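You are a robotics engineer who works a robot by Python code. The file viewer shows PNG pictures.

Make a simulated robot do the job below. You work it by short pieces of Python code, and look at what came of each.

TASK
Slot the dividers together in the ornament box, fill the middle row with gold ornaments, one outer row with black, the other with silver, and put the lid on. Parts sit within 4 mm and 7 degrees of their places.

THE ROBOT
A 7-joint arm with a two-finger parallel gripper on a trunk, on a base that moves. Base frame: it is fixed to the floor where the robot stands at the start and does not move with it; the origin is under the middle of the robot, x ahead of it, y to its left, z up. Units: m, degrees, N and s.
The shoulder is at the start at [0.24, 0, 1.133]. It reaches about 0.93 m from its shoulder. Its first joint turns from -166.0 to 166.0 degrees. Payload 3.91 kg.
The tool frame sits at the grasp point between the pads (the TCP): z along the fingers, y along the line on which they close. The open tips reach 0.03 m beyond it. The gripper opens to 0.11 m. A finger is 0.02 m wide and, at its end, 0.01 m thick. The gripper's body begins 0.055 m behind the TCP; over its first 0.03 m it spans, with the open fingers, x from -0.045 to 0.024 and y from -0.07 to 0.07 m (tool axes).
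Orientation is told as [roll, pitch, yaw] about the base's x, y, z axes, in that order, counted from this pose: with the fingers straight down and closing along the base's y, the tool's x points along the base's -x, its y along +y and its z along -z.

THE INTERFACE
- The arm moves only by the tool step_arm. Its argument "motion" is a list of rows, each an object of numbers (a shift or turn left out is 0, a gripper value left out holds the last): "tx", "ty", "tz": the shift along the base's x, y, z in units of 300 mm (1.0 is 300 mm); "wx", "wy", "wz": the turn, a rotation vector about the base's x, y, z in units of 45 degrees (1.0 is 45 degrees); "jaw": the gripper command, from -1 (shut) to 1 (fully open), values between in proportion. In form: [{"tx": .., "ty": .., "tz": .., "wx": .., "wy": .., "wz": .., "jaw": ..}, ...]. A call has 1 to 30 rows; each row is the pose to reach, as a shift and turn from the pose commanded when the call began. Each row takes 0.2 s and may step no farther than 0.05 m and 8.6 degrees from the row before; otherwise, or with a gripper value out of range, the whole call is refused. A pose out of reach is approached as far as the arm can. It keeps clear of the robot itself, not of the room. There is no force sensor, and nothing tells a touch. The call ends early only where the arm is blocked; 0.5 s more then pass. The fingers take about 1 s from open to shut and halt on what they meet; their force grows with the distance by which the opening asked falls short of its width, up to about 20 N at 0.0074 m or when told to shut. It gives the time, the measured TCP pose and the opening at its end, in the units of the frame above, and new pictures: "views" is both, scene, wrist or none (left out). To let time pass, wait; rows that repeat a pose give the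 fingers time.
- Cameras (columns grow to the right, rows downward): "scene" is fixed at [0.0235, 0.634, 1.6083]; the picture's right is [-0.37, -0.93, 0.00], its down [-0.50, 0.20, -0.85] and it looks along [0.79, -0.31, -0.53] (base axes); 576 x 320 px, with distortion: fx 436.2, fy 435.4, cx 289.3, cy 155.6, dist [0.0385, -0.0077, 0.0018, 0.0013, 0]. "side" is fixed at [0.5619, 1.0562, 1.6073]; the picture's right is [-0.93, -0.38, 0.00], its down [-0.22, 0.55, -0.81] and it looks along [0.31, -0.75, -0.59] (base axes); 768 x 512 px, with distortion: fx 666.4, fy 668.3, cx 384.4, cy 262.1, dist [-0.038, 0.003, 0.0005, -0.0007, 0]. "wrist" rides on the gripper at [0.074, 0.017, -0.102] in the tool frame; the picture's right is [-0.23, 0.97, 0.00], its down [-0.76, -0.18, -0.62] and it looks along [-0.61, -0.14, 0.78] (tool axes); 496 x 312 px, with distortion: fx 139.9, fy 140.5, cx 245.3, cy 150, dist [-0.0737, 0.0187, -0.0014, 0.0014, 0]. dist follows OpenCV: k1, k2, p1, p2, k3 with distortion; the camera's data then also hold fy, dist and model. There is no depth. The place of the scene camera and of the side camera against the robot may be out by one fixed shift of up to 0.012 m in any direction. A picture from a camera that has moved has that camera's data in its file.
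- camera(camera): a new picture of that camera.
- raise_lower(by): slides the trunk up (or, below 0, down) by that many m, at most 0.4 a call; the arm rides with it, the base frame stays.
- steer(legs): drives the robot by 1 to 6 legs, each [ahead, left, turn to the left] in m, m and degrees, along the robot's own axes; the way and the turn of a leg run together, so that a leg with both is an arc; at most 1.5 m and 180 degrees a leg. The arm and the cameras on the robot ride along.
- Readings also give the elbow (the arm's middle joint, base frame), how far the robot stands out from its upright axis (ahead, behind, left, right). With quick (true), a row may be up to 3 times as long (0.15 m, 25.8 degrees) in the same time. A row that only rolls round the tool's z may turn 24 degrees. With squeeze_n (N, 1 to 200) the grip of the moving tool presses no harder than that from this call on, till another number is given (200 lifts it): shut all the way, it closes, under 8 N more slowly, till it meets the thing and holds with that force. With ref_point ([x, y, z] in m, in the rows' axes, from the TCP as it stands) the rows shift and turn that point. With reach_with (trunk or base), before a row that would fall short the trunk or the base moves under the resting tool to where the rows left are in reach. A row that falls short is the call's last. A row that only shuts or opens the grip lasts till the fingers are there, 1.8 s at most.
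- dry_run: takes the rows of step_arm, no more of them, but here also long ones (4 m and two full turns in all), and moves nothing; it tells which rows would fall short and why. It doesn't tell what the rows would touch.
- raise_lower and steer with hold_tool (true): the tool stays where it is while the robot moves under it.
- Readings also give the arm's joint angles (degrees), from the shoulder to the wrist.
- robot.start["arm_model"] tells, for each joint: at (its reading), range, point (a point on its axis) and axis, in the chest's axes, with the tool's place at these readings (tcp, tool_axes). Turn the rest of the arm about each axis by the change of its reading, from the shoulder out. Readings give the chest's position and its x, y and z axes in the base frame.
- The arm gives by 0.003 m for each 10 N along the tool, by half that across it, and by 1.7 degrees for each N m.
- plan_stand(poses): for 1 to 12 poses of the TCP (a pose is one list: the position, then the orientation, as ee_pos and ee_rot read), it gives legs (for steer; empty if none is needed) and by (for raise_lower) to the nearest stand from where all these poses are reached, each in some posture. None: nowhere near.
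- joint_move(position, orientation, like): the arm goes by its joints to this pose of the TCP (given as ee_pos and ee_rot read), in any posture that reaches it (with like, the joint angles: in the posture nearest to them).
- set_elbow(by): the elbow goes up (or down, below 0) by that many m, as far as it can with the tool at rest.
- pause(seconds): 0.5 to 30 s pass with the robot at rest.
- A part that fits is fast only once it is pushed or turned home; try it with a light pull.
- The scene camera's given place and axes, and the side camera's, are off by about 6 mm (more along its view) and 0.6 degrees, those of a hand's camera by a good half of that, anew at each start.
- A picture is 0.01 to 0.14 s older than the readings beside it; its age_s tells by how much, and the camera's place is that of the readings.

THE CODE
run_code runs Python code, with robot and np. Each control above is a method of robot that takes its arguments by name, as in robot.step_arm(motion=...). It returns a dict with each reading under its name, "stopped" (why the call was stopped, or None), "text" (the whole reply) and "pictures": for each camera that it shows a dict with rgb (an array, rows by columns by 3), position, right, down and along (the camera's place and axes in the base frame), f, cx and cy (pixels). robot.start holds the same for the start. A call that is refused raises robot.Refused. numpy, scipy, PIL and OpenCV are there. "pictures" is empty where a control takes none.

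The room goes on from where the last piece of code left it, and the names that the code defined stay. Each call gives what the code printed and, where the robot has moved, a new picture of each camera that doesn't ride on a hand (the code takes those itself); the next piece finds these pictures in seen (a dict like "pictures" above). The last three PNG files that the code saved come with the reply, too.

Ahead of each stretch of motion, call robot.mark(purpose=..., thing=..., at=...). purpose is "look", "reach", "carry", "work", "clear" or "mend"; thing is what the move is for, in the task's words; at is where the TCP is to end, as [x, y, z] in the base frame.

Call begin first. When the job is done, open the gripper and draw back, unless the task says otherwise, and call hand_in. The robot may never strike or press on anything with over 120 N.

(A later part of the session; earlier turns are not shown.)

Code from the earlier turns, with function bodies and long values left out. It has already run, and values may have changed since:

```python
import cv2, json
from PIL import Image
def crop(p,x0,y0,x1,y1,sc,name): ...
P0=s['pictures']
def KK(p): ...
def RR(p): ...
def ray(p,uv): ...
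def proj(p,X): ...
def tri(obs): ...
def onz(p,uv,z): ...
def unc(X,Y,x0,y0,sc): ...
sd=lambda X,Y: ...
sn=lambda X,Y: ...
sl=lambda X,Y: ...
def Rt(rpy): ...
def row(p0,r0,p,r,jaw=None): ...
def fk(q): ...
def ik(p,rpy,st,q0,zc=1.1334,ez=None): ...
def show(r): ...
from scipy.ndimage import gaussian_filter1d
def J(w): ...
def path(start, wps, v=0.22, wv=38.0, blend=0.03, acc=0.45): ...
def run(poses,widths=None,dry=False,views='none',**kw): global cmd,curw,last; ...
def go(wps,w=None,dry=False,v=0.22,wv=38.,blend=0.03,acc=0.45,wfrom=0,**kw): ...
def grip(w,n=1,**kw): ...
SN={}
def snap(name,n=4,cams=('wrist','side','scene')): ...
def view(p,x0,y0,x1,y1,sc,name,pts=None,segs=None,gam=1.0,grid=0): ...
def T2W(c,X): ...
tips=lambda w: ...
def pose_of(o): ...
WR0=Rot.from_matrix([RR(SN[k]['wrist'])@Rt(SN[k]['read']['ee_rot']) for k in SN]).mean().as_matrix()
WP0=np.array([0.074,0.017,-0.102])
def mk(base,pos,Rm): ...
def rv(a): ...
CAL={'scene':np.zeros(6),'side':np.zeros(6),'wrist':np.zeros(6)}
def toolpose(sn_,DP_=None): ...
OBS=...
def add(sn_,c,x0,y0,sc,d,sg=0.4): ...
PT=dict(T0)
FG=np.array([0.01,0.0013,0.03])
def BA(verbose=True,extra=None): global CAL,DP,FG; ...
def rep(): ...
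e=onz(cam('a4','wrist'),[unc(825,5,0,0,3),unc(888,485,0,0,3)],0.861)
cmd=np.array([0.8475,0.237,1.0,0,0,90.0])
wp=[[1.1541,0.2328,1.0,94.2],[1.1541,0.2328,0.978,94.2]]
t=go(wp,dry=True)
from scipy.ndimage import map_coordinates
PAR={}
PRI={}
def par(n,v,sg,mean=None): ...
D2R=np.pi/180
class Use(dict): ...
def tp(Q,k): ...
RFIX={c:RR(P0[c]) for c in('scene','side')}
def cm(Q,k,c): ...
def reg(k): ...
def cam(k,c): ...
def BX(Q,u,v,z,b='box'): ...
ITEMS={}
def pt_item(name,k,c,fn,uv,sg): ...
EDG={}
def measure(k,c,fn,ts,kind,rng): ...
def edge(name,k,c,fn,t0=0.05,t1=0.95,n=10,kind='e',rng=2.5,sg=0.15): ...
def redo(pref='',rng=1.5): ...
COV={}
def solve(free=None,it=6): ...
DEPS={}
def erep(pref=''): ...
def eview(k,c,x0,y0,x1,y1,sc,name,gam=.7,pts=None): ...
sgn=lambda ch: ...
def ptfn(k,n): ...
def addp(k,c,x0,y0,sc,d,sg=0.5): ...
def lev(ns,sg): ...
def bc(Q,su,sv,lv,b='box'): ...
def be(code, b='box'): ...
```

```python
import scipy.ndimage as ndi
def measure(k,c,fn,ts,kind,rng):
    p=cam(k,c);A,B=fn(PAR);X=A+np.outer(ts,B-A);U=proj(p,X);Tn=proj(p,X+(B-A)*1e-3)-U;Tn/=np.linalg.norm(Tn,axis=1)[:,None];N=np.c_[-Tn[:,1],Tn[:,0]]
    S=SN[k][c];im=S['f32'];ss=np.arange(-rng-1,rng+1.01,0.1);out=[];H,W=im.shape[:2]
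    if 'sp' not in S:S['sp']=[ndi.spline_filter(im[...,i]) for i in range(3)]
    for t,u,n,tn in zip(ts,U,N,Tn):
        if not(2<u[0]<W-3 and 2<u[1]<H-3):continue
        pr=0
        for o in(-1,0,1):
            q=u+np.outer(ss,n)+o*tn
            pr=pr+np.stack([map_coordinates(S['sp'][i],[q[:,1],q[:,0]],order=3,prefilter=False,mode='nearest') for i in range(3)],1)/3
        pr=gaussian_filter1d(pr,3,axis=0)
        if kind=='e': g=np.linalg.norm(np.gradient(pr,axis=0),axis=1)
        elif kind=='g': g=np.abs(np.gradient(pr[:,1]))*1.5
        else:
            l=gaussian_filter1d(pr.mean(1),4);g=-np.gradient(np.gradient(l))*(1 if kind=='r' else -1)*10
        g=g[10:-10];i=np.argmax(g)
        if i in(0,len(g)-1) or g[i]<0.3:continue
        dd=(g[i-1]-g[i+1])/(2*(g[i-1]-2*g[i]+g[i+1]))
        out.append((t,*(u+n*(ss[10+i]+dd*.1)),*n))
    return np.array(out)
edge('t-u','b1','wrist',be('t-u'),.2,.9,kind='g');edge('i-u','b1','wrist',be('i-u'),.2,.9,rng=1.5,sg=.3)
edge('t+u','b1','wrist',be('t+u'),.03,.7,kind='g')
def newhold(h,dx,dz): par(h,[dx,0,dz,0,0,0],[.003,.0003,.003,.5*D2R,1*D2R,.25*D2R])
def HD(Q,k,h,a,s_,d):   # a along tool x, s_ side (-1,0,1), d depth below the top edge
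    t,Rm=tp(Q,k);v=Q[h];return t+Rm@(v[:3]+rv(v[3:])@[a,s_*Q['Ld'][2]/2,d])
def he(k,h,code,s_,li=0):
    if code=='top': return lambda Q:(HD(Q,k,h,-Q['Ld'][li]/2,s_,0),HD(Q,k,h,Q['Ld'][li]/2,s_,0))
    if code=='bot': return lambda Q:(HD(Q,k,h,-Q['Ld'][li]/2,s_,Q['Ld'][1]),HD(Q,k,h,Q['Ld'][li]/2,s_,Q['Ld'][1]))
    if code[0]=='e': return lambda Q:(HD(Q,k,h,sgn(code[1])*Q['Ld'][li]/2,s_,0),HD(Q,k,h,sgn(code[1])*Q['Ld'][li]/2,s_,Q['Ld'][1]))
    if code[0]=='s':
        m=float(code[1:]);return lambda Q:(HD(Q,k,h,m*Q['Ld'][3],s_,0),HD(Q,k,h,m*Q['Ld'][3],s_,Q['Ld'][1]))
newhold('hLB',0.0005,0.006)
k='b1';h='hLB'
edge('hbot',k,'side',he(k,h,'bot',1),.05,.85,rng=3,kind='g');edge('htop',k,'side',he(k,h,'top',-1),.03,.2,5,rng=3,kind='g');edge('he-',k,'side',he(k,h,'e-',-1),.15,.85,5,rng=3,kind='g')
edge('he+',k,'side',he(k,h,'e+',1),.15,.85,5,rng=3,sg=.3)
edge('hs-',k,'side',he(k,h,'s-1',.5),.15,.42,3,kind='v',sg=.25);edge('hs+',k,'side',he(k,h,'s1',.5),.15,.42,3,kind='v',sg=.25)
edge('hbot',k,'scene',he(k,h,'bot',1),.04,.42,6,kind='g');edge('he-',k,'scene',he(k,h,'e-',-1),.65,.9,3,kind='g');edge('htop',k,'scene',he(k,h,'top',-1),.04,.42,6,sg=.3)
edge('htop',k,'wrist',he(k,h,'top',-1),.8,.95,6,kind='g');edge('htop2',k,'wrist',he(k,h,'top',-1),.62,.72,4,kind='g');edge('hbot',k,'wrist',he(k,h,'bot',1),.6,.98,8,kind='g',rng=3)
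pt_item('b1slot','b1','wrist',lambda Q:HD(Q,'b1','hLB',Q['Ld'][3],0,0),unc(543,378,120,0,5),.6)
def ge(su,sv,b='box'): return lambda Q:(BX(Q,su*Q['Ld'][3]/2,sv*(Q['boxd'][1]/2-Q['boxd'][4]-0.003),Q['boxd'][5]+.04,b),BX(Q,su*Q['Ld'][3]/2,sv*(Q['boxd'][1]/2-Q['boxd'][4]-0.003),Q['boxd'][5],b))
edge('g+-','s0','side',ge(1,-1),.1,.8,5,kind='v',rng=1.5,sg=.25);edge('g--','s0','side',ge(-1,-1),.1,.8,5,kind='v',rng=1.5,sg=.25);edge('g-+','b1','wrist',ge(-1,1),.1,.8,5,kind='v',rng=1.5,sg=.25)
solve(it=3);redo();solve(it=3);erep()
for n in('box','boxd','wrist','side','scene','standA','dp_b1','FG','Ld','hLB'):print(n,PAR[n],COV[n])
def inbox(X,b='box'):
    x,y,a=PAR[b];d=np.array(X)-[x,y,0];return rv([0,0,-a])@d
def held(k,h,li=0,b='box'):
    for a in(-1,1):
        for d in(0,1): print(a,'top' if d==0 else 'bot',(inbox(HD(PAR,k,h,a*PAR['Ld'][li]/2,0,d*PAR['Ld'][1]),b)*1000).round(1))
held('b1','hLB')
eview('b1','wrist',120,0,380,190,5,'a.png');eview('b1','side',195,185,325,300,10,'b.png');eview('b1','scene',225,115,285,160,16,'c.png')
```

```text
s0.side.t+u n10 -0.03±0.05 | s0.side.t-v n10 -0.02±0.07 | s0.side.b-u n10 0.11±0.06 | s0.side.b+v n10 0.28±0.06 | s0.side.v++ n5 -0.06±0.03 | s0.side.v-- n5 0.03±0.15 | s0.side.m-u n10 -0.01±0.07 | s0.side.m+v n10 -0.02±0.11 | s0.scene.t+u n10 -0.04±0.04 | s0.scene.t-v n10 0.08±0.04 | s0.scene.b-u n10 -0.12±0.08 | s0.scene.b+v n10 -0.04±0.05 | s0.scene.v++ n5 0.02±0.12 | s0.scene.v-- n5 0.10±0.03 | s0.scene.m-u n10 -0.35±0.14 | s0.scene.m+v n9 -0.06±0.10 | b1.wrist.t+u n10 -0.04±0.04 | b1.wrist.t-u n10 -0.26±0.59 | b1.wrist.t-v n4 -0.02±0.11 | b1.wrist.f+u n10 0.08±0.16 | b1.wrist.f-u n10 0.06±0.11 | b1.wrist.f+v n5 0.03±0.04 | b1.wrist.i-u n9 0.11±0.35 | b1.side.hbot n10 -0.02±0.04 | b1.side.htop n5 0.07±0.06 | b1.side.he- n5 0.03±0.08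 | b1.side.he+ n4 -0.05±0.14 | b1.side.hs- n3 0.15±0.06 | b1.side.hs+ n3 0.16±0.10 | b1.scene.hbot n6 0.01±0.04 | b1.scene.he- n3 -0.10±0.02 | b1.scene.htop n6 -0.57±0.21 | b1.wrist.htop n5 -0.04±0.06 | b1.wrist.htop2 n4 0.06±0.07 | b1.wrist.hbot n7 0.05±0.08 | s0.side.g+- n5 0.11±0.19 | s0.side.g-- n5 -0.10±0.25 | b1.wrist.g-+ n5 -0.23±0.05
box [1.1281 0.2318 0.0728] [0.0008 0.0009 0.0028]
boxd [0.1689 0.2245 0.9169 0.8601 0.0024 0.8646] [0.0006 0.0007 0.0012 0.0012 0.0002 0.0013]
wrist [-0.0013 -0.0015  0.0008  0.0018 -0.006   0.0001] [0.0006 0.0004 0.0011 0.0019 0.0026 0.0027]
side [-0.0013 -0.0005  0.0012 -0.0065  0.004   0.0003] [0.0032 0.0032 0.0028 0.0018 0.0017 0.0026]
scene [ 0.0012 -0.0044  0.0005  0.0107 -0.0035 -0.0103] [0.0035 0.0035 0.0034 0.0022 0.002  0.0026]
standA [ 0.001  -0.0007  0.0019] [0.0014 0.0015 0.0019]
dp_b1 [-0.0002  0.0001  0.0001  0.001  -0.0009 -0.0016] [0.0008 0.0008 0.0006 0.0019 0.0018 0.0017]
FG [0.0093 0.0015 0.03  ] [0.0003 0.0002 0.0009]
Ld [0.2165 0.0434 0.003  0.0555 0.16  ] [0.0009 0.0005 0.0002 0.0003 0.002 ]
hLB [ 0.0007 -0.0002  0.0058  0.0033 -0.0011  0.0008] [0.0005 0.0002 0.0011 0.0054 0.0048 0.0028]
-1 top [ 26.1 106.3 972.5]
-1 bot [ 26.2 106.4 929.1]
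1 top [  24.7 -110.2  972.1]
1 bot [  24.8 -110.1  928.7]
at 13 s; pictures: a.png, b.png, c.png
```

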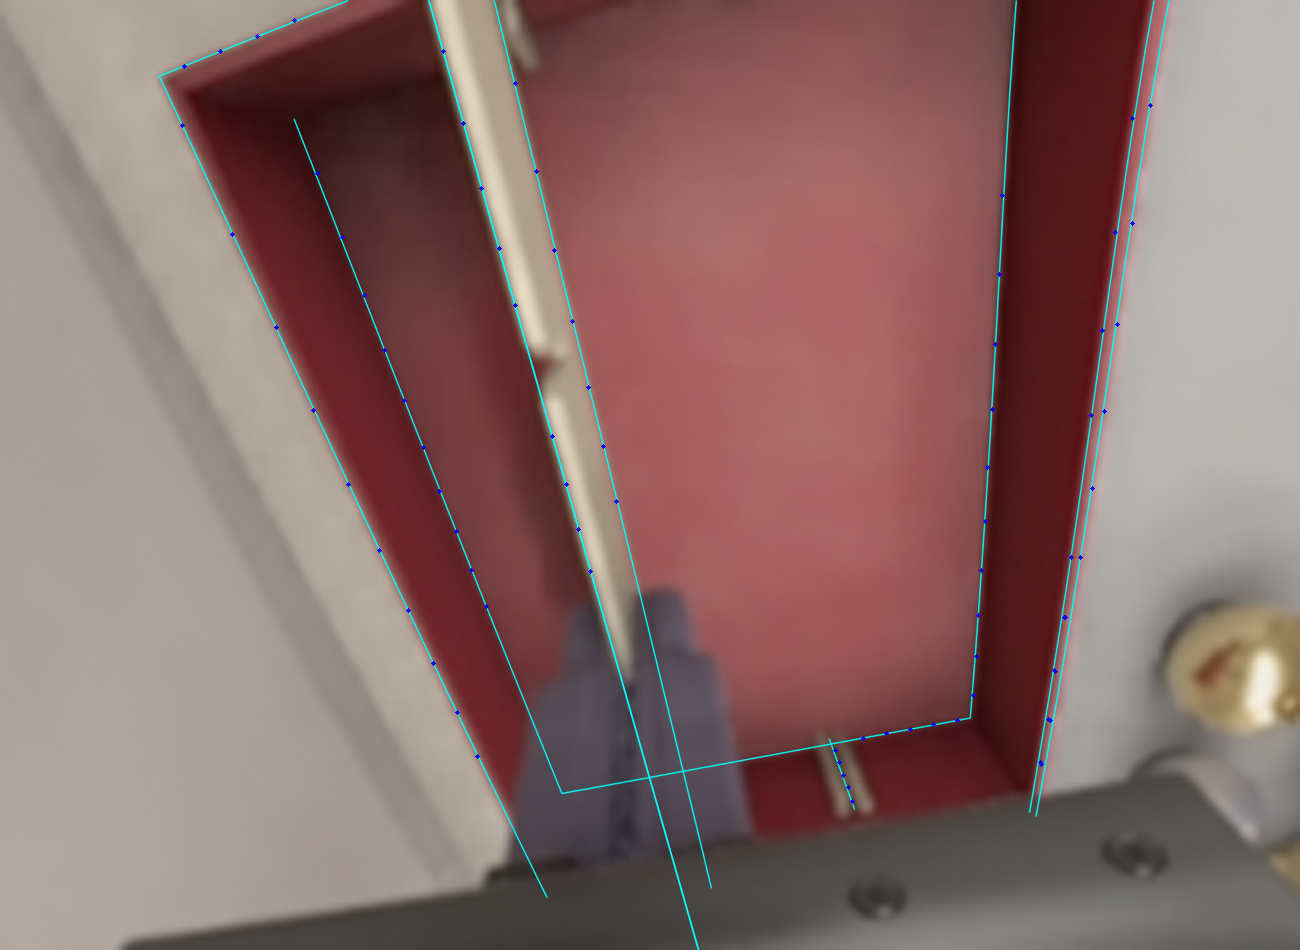

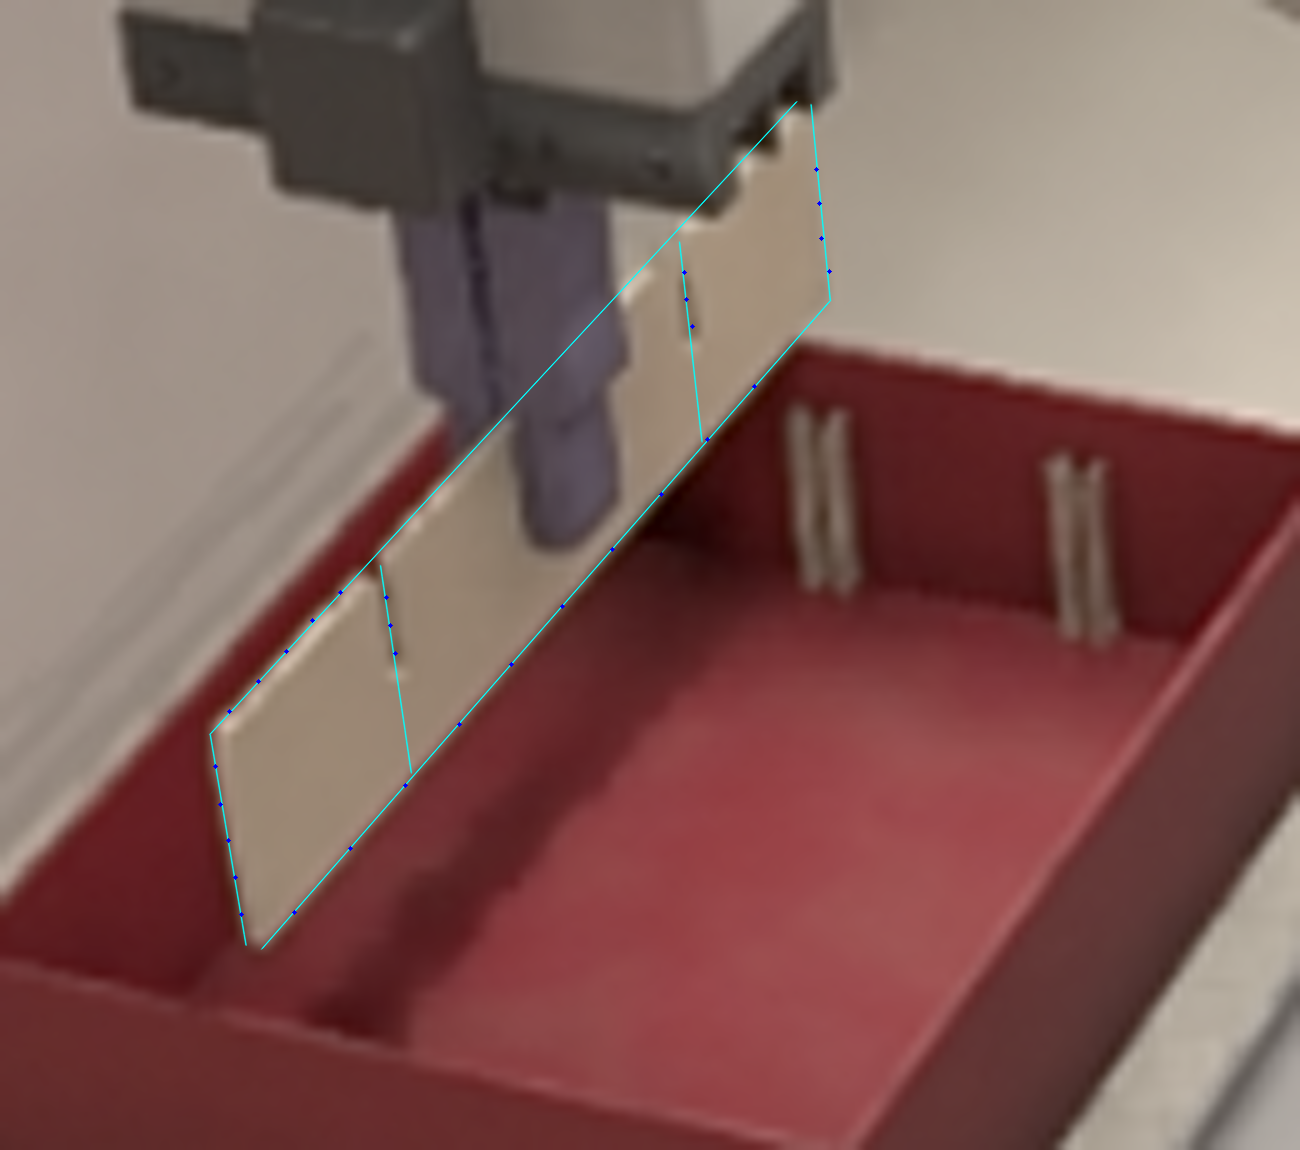

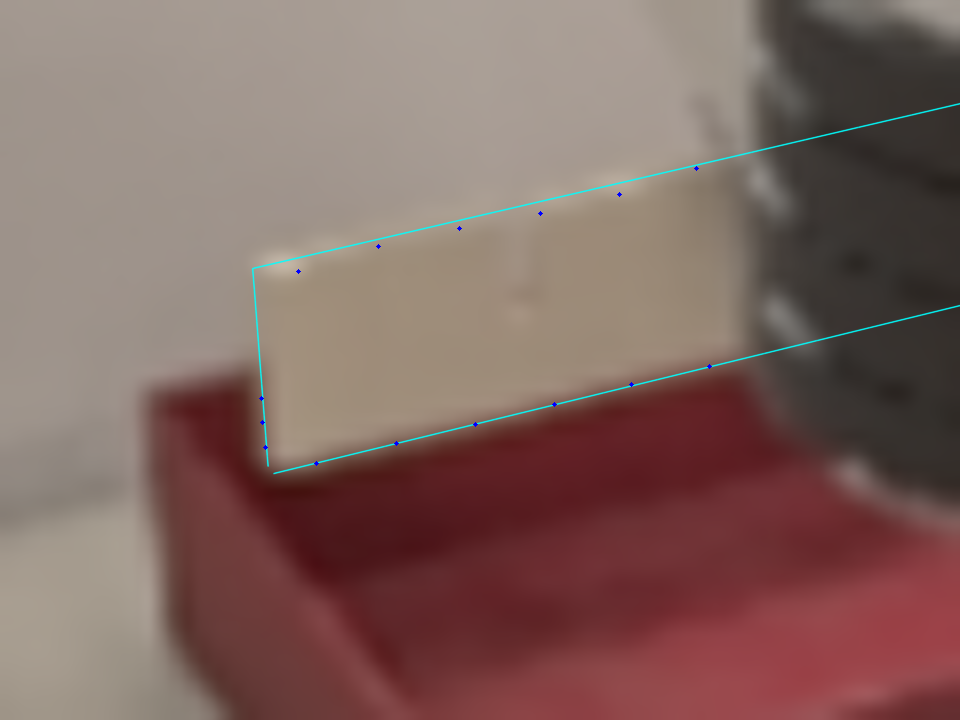

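```python
def drop(n): ITEMS.pop(n,None);EDG.pop(n,None)
drop('b1.scene.htop');drop('b1.wrist.t-u');drop('b1.wrist.i-u')
edge('m-u','b1','wrist',be('m-u'),.2,.9,kind='e',rng=1.5,sg=.4);drop('b1.wrist.m-u')
solve(it=3)
def corr(k,h,u0,v0,li=0,b='box'):
    A=HD(PAR,k,h,-PAR['Ld'][li]/2,0,PAR['Ld'][1]);B=HD(PAR,k,h,PAR['Ld'][li]/2,0,PAR['Ld'][1]);m=(A+B)/2
    tg_=BX(PAR,u0,v0,m[2],b);ang=(np.degrees(PAR[b][2]-np.arctan2(B[1]-A[1],B[0]-A[0]))+45)%90-45
    print('shift mm',((tg_-m)*1000).round(2),'turn',round(ang,2),'bottom z',A[2].round(4),B[2].round(4))
    return tg_-m,ang,m[2]
d,a,zb=corr('b1','hLB',PAR['Ld'][3]/2,0)
c=cmd.copy();c[:2]+=d[:2];c[5]+=a
robot.mark(purpose='carry',thing='long divider',at=[c[0],c[1],0.959])
go([[c[0],c[1],0.972,c[5]],[c[0],c[1],0.959,c[5]]],v=0.03,blend=0.002,acc=0.1)
snap('b2',6);k='b2';reg(k)
def wbox(k,b='box'):
    edge('t+u',k,'wrist',be('t+u',b),.08,.65,kind='g');edge('f+u',k,'wrist',be('f+u',b),.08,.55,sg=.3);edge('f-u',k,'wrist',be('f-u',b),.3,.95,sg=.3);edge('f+v',k,'wrist',be('f+v',b),.03,.25,5,sg=.25)
wbox(k);edge('g-+',k,'wrist',ge(-1,1),.4,.85,4,kind='v',rng=2,sg=.25)
def sidelong(k,h):
    edge('hbot',k,'side',he(k,h,'bot',1),.15,.9,kind='g');edge('htop',k,'side',he(k,h,'top',-1),.03,.2,5,kind='g');edge('he-',k,'side',he(k,h,'e-',-1),.15,.65,5,kind='g');edge('he+',k,'side',he(k,h,'e+',1),.6,.9,3,kind='g',sg=.25)
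    edge('hs-',k,'side',he(k,h,'s-1',.5),.15,.42,3,kind='v',sg=.25);edge('hs+',k,'side',he(k,h,'s1',.5),.15,.42,3,kind='v',sg=.25)
    edge('hbot',k,'scene',he(k,h,'bot',1),.08,.38,6,kind='g');edge('he-',k,'scene',he(k,h,'e-',-1),.3,.7,3,kind='g')
sidelong(k,'hLB')
solve(it=2);redo('b2');solve(it=2);erep('b2');print(PAR['dp_b2'],PAR['box'])
held(k,'hLB');d,a,zb=corr(k,'hLB',PAR['Ld'][3]/2,0)
eview(k,'wrist',100,0,400,190,4,'a.png');view(cam(k,'side'),195,185,325,300,10,'b.png',gam=.7);eview(k,'scene',225,115,285,160,16,'c.png')
```

```text
shift mm [2.15 1.89 0.  ] turn 0.47 bottom z 0.9286 0.9288
t 14.3 cmd [ 1.1562  0.2347  0.959   0.      0.     94.6681] err mm [-0.1 -0.5  0.9] deg [ 0.1  0.  -0.4] w 0.0022 q [-39.7, 93.1, 89.9, 61.9, 87.3, 91.6, 68.3] chest [0.4222, 0.073, 1.1339]
b2.wrist.t+u n10 -0.00±0.06 | b2.wrist.f+u n10 -0.01±0.15 | b2.wrist.f-u n10 -0.00±0.06 | b2.wrist.f+v n5 -0.02±0.08 | b2.wrist.g-+ n4 -0.09±0.01 | b2.side.hbot n10 0.03±0.05 | b2.side.htop n5 0.01±0.03 | b2.side.he- n5 0.01±0.06 | b2.side.he+ n3 -0.07±0.13 | b2.side.hs- n3 0.12±0.11 | b2.side.hs+ n3 0.11±0.18 | b2.scene.hbot n6 0.00±0.06 | b2.scene.he- n3 -0.07±0.11
[ 0.0001  0.0002  0.0007  0.0005 -0.0002 -0.0009] [1.128  0.2312 0.074 ]
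-1 top [ 28.5 108.9 954.9]
-1 bot [ 28.6 108.9 911. ]
1 top [  28.7 -107.7  955. ]
1 bot [  28.8 -107.7  911.1]
shift mm [-0.97 -0.67  0.  ] turn -0.06 bottom z 0.911 0.9111
at 14 s; pictures: scene, side, a.png, b.png, c.png
```

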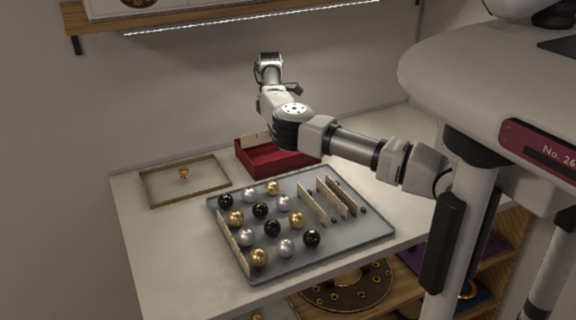

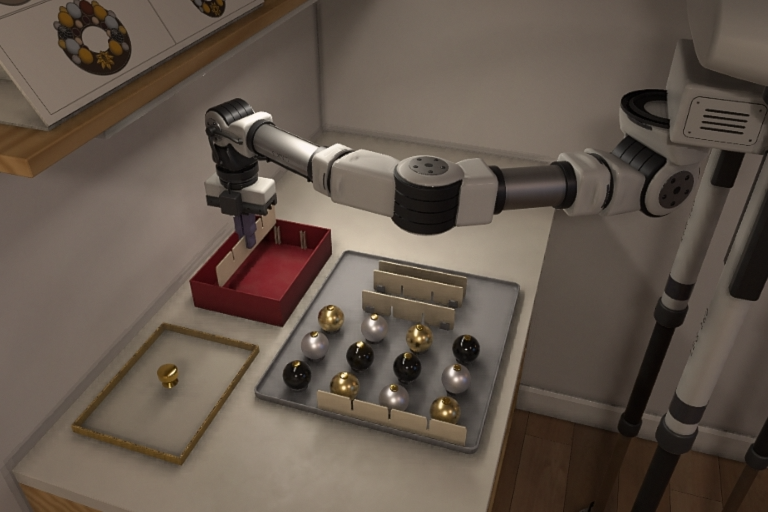

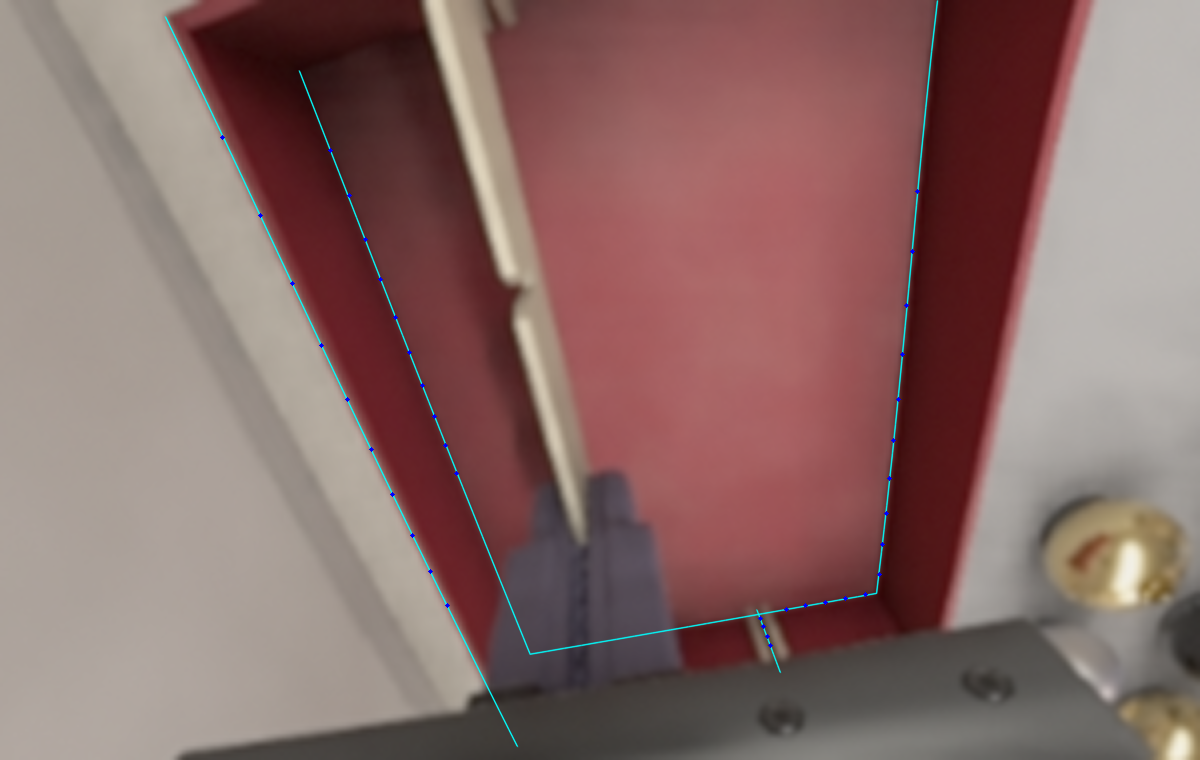

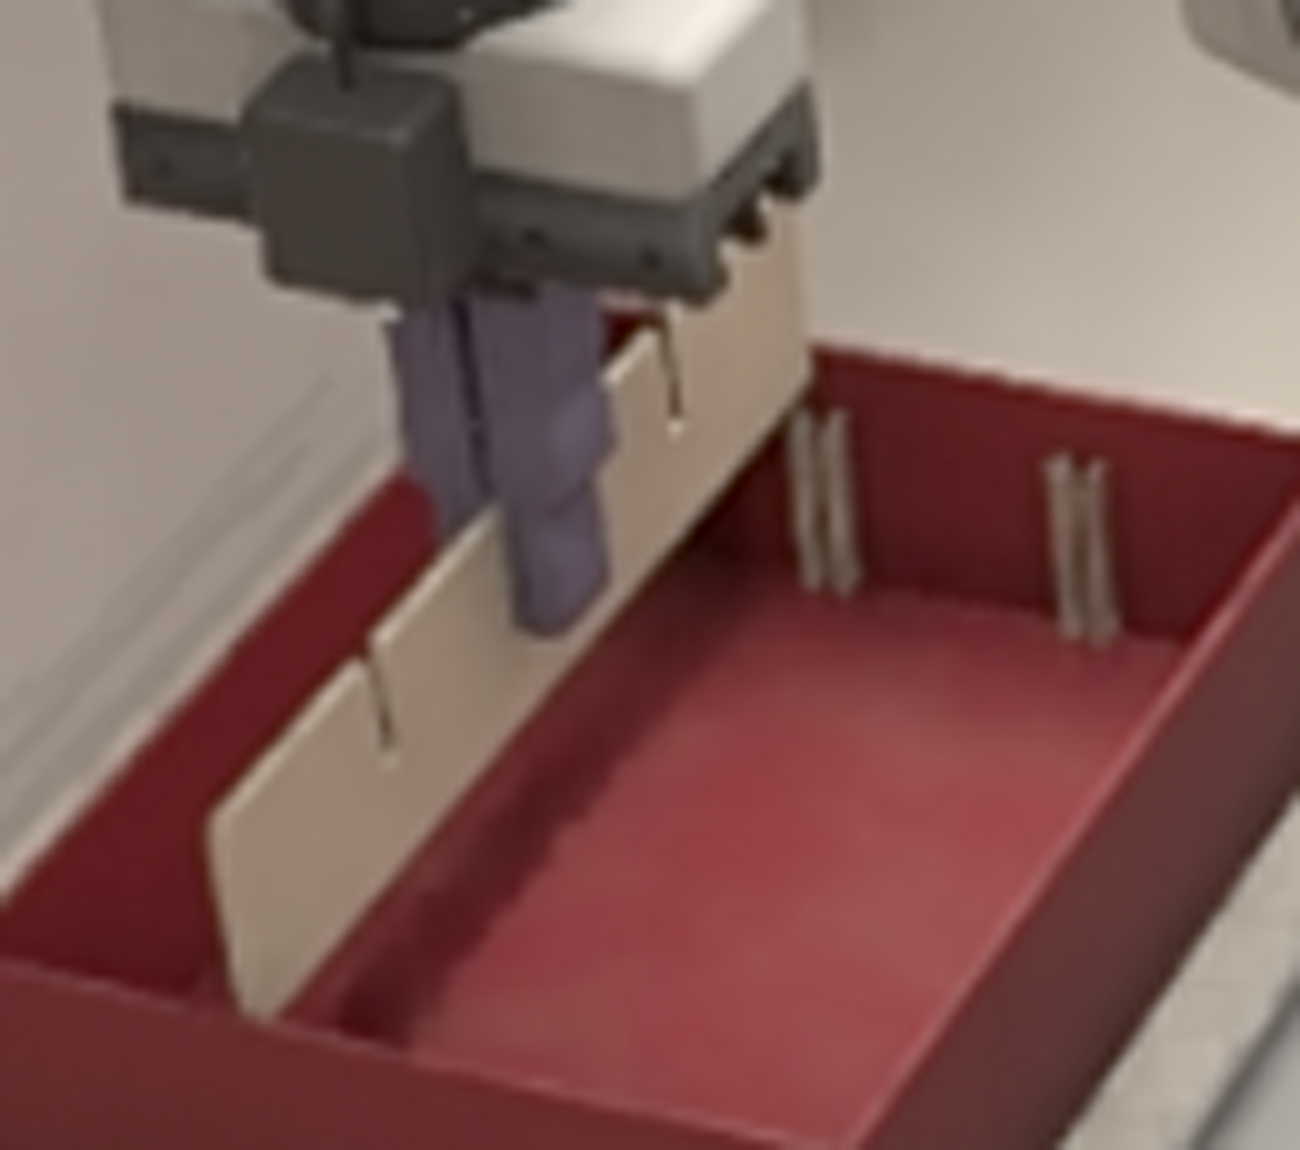

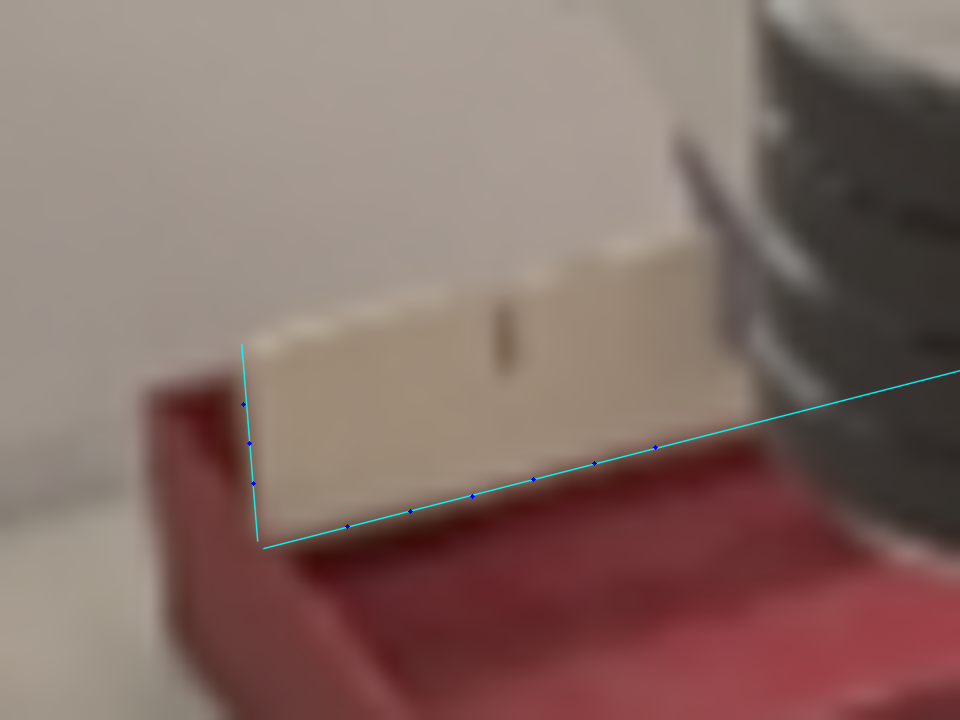

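```python
c=cmd.copy();c[:2]+=d[:2]*.9;c[5]+=a
robot.mark(purpose='carry',thing='long divider',at=[c[0],c[1],0.938])
go([[c[0],c[1],0.957,c[5]],[c[0],c[1],0.938,c[5]]],v=0.025,blend=0.001,acc=0.1)
snap('b3',4);k='b3';reg(k)
edge('t+u',k,'wrist',be('t+u'),.15,.6,kind='g');edge('f+u',k,'wrist',be('f+u'),.08,.55,sg=.3);edge('f-u',k,'wrist',be('f-u'),.3,.95,sg=.3);edge('f+v',k,'wrist',be('f+v'),.03,.25,5,sg=.25)
edge('hbot',k,'side',he(k,'hLB','bot',1),.3,.9,kind='g');edge('htop',k,'side',he(k,'hLB','top',-1),.03,.2,5,kind='g')
edge('htop',k,'wrist',he(k,'hLB','top',-1),.8,.95,6,kind='g');edge('hbot',k,'wrist',he(k,'hLB','bot',1),.6,.98,8,kind='g')
solve(['dp_b3'],3);erep('b3');held(k,'hLB');d,a,zb=corr(k,'hLB',PAR['Ld'][3]/2,0)
eview(k,'wrist',100,0,400,190,4,'a.png');view(cam(k,'side'),195,185,325,300,10,'b.png',gam=.7)
```

```text
t 15.8 cmd [ 1.1554  0.2341  0.938   0.      0.     94.6046] err mm [-0.4 -1.1  3.4] deg [ 0.1  0.  -0.3] w 0.0022 q [-40.0, 91.6, 90.8, 62.5, 88.1, 90.1, 67.9] chest [0.4222, 0.0731, 1.1338]
b3.wrist.t+u n10 -0.04±0.08 | b3.wrist.f+u n10 0.11±0.13 | b3.wrist.f-u n10 -0.01±0.07 | b3.wrist.f+v n3 -0.08±0.02 | b3.side.hbot n10 -0.01±0.04 | b3.side.htop n5 0.03±0.03 | b3.wrist.htop n5 -0.01±0.03 | b3.wrist.hbot n7 0.09±0.04
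-1 top [ 27.4 108.5 934.9]
-1 bot [ 27.5 108.5 891. ]
1 top [  27.8 -108.   934.9]
1 bot [  27.9 -108.   891. ]
shift mm [-0.   -0.24  0.  ] turn -0.1 bottom z 0.891 0.891
at 16 s; pictures: scene, side, a.png, b.png
```

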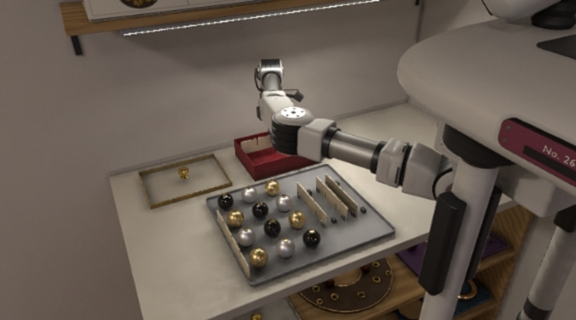

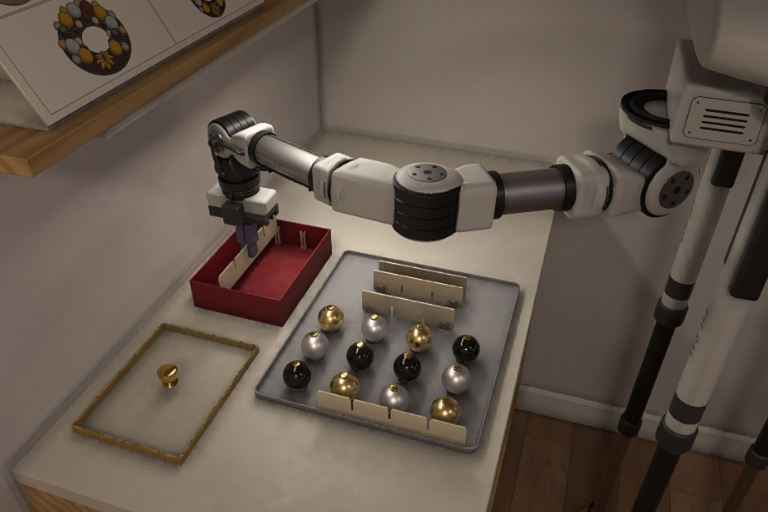

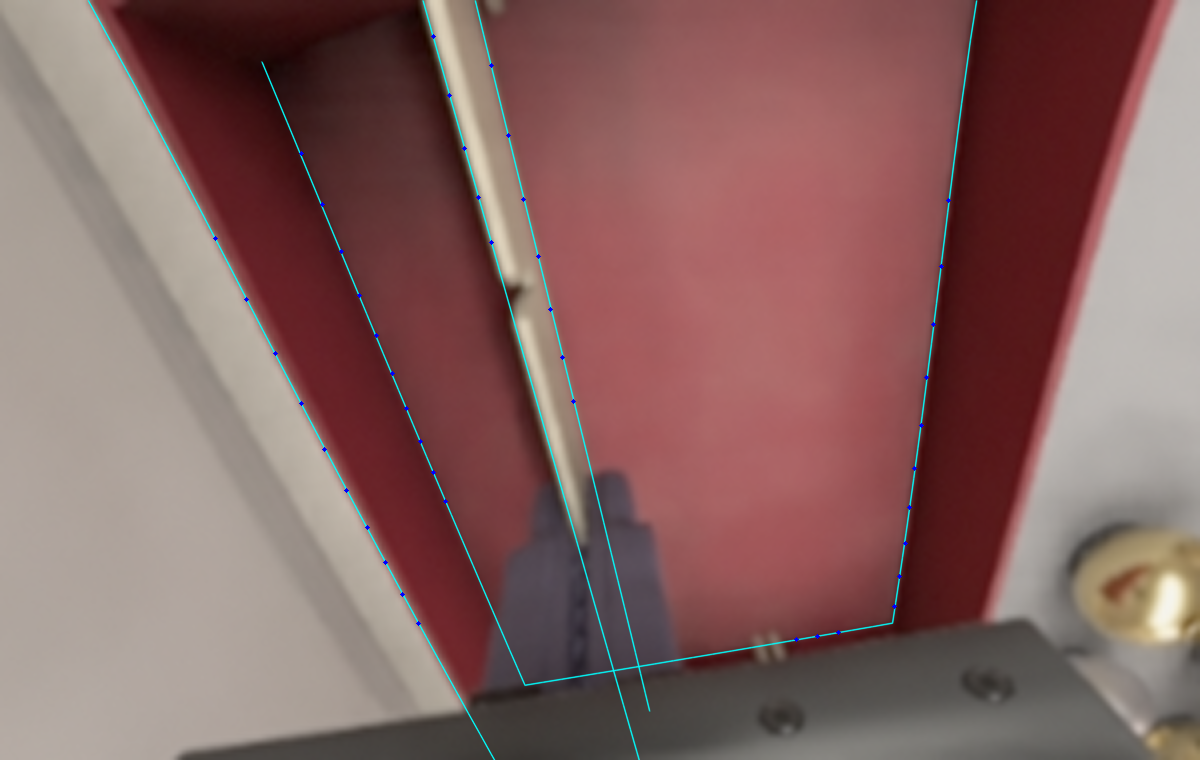

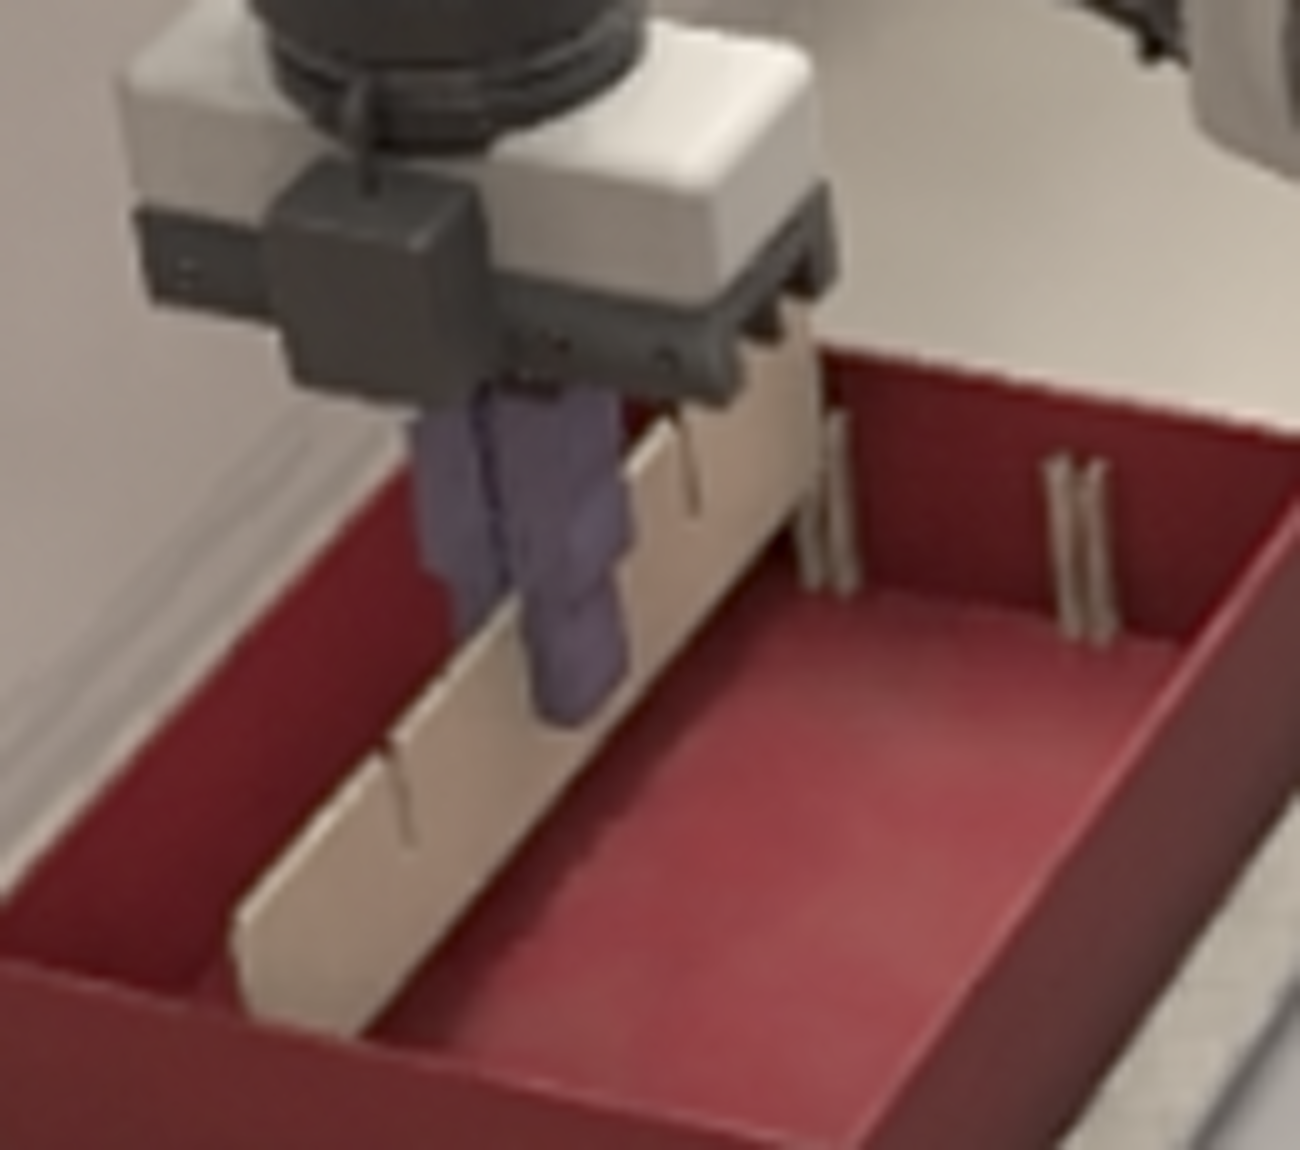

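```python
c=cmd.copy()
robot.mark(purpose='carry',thing='long divider',at=[c[0],c[1],0.9105])
go([[c[0],c[1],0.9105,c[5]]],v=0.03,acc=0.1)
snap('b4',4);k='b4';reg(k);PRI['dp_b4'][1][2]=0.002
edge('t+u',k,'wrist',be('t+u'),.15,.5,kind='g');edge('f+u',k,'wrist',be('f+u'),.1,.55,sg=.3);edge('f-u',k,'wrist',be('f-u'),.3,.85,sg=.3)
edge('hbot',k,'side',he(k,'hLB','bot',1),.4,.9,kind='g');edge('htop',k,'side',he(k,'hLB','top',-1),.03,.2,5,kind='g')
edge('htop',k,'wrist',he(k,'hLB','top',-1),.8,.95,6,kind='g');edge('hbot',k,'wrist',he(k,'hLB','bot',1),.6,.98,8,kind='g')
solve(['dp_b4'],3);erep('b4');held(k,'hLB');print(PAR['boxd'])
eview(k,'wrist',60,0,440,190,3,'a.png');view(cam(k,'side'),195,195,325,310,10,'b.png',gam=.7)
```

```text
t 17.9 cmd [ 1.1554  0.2341  0.9105  0.      0.     94.6046] err mm [ 0.9 -1.1  2.5] deg [ 0.   0.1 -0.3] w 0.0022 q [-39.9, 89.6, 92.1, 62.4, 89.4, 87.9, 68.0] chest [0.4221, 0.073, 1.1339]
b4.wrist.t+u n10 -0.29±0.11 | b4.wrist.f+u n10 -0.01±0.22 | b4.wrist.f-u n10 -0.05±0.05 | b4.side.hbot n10 0.71±0.49 | b4.side.htop n5 0.28±0.16 | b4.wrist.htop n5 -0.04±0.04 | b4.wrist.hbot n7 0.22±0.06
-1 top [ 27.7 108.  907.3]
-1 bot [ 27.8 108.  863.4]
1 top [  27.2 -108.6  907.1]
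1 bot [  27.3 -108.5  863.2]
[0.169  0.2246 0.9163 0.8596 0.0024 0.8634]
at 18 s; pictures: scene, side, a.png, b.png
```

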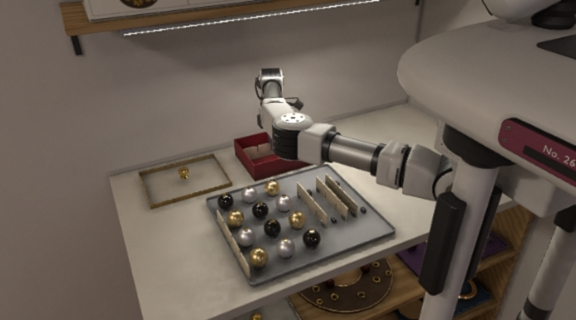

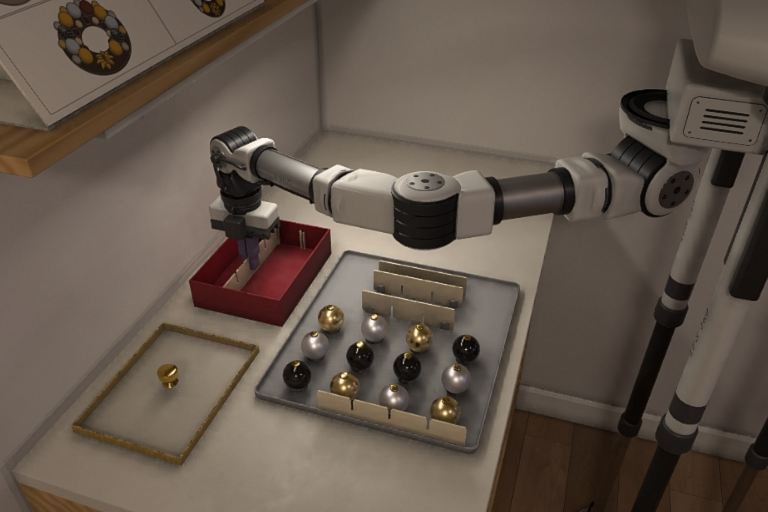

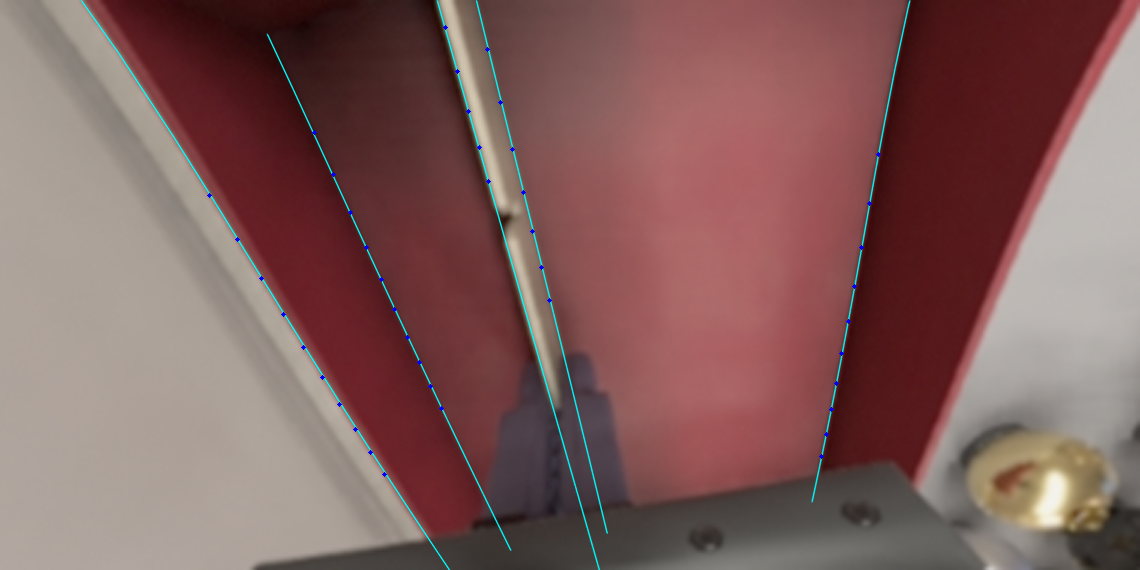

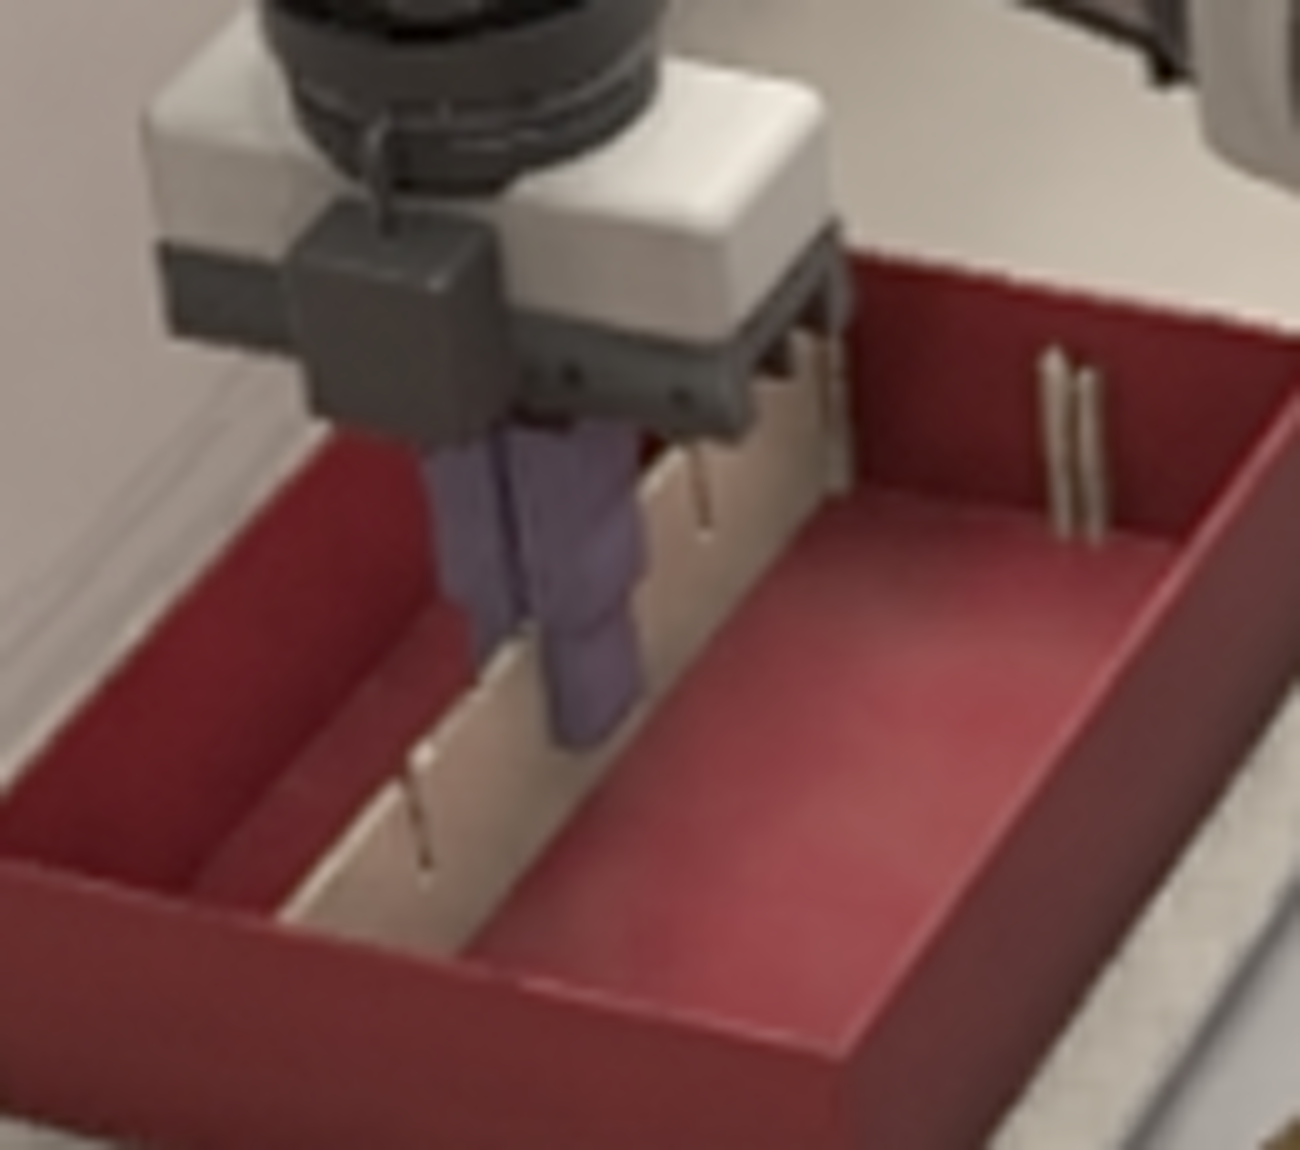

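```python
for n in list(EDG):
    if n.startswith('b4'):drop(n)
A_,B_=PAR['p_LA+'],PAR['p_LA-'];print(A_,B_,PAR['p_s3'],PAR['p_g4'])
ax=(A_-B_)/np.linalg.norm(A_-B_);g=(A_+B_)/2-0.027*ax;yw=180+np.degrees(np.arctan2(ax[1],ax[0]));print(g,yw)
c=cmd.copy()
wp=[[c[0],c[1],0.99,c[5]],[g[0],g[1],1.0,yw],[g[0],g[1],0.96,yw]]
t=go(wp,dry=True,blend=0.03);print(t)
if t.startswith('every'):
    robot.mark(purpose='clear',thing='long divider',at=[c[0],c[1],0.99])
    grip(0.02)
    robot.mark(purpose='reach',thing='second long divider',at=[g[0],g[1],0.96])
    r=go(wp,blend=0.03)
    snap('c1',6);k='c1'
    allp=lambda:[PAR[n] for n in PAR if n.startswith('p_')]
    view(cam(k,'wrist'),0,0,496,220,3,'a.png',pts=allp(),gam=.7);view(cam(k,'side'),175,200,345,335,8,'b.png',gam=.7);view(cam(k,'side'),300,320,500,470,6,'c.png',pts=allp(),gam=.7)
```

```text
[0.893  0.4823 0.9077] [0.6785 0.4655 0.9073] [0.7941 0.4367 0.8847] [0.7186 0.4304 0.8848]
[0.7588 0.4718 0.9075] 184.46223415907278
every row is in reach
t 18.9 cmd [ 1.1554  0.2341  0.9105  0.      0.     94.6046] err mm [-0.8 -0.9  0.7] deg [ 0.   0.1 -0.3] w 0.02 q [-40.0, 89.5, 92.2, 62.5, 89.4, 87.8, 67.9] chest [0.4221, 0.073, 1.1338]
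t 22.7 cmd [  0.7588   0.4718   0.96     0.       0.     184.4622] err mm [-1.7 -0.3  2. ] deg [-0.2  0.  -0.4] w 0.02 q [-110.6, 94.0, 87.5, 112.9, 85.5, 90.8, -1.9] chest [0.4224, 0.0734, 1.1313]
at 23 s; pictures: scene, side, a.png, b.png, c.png
```

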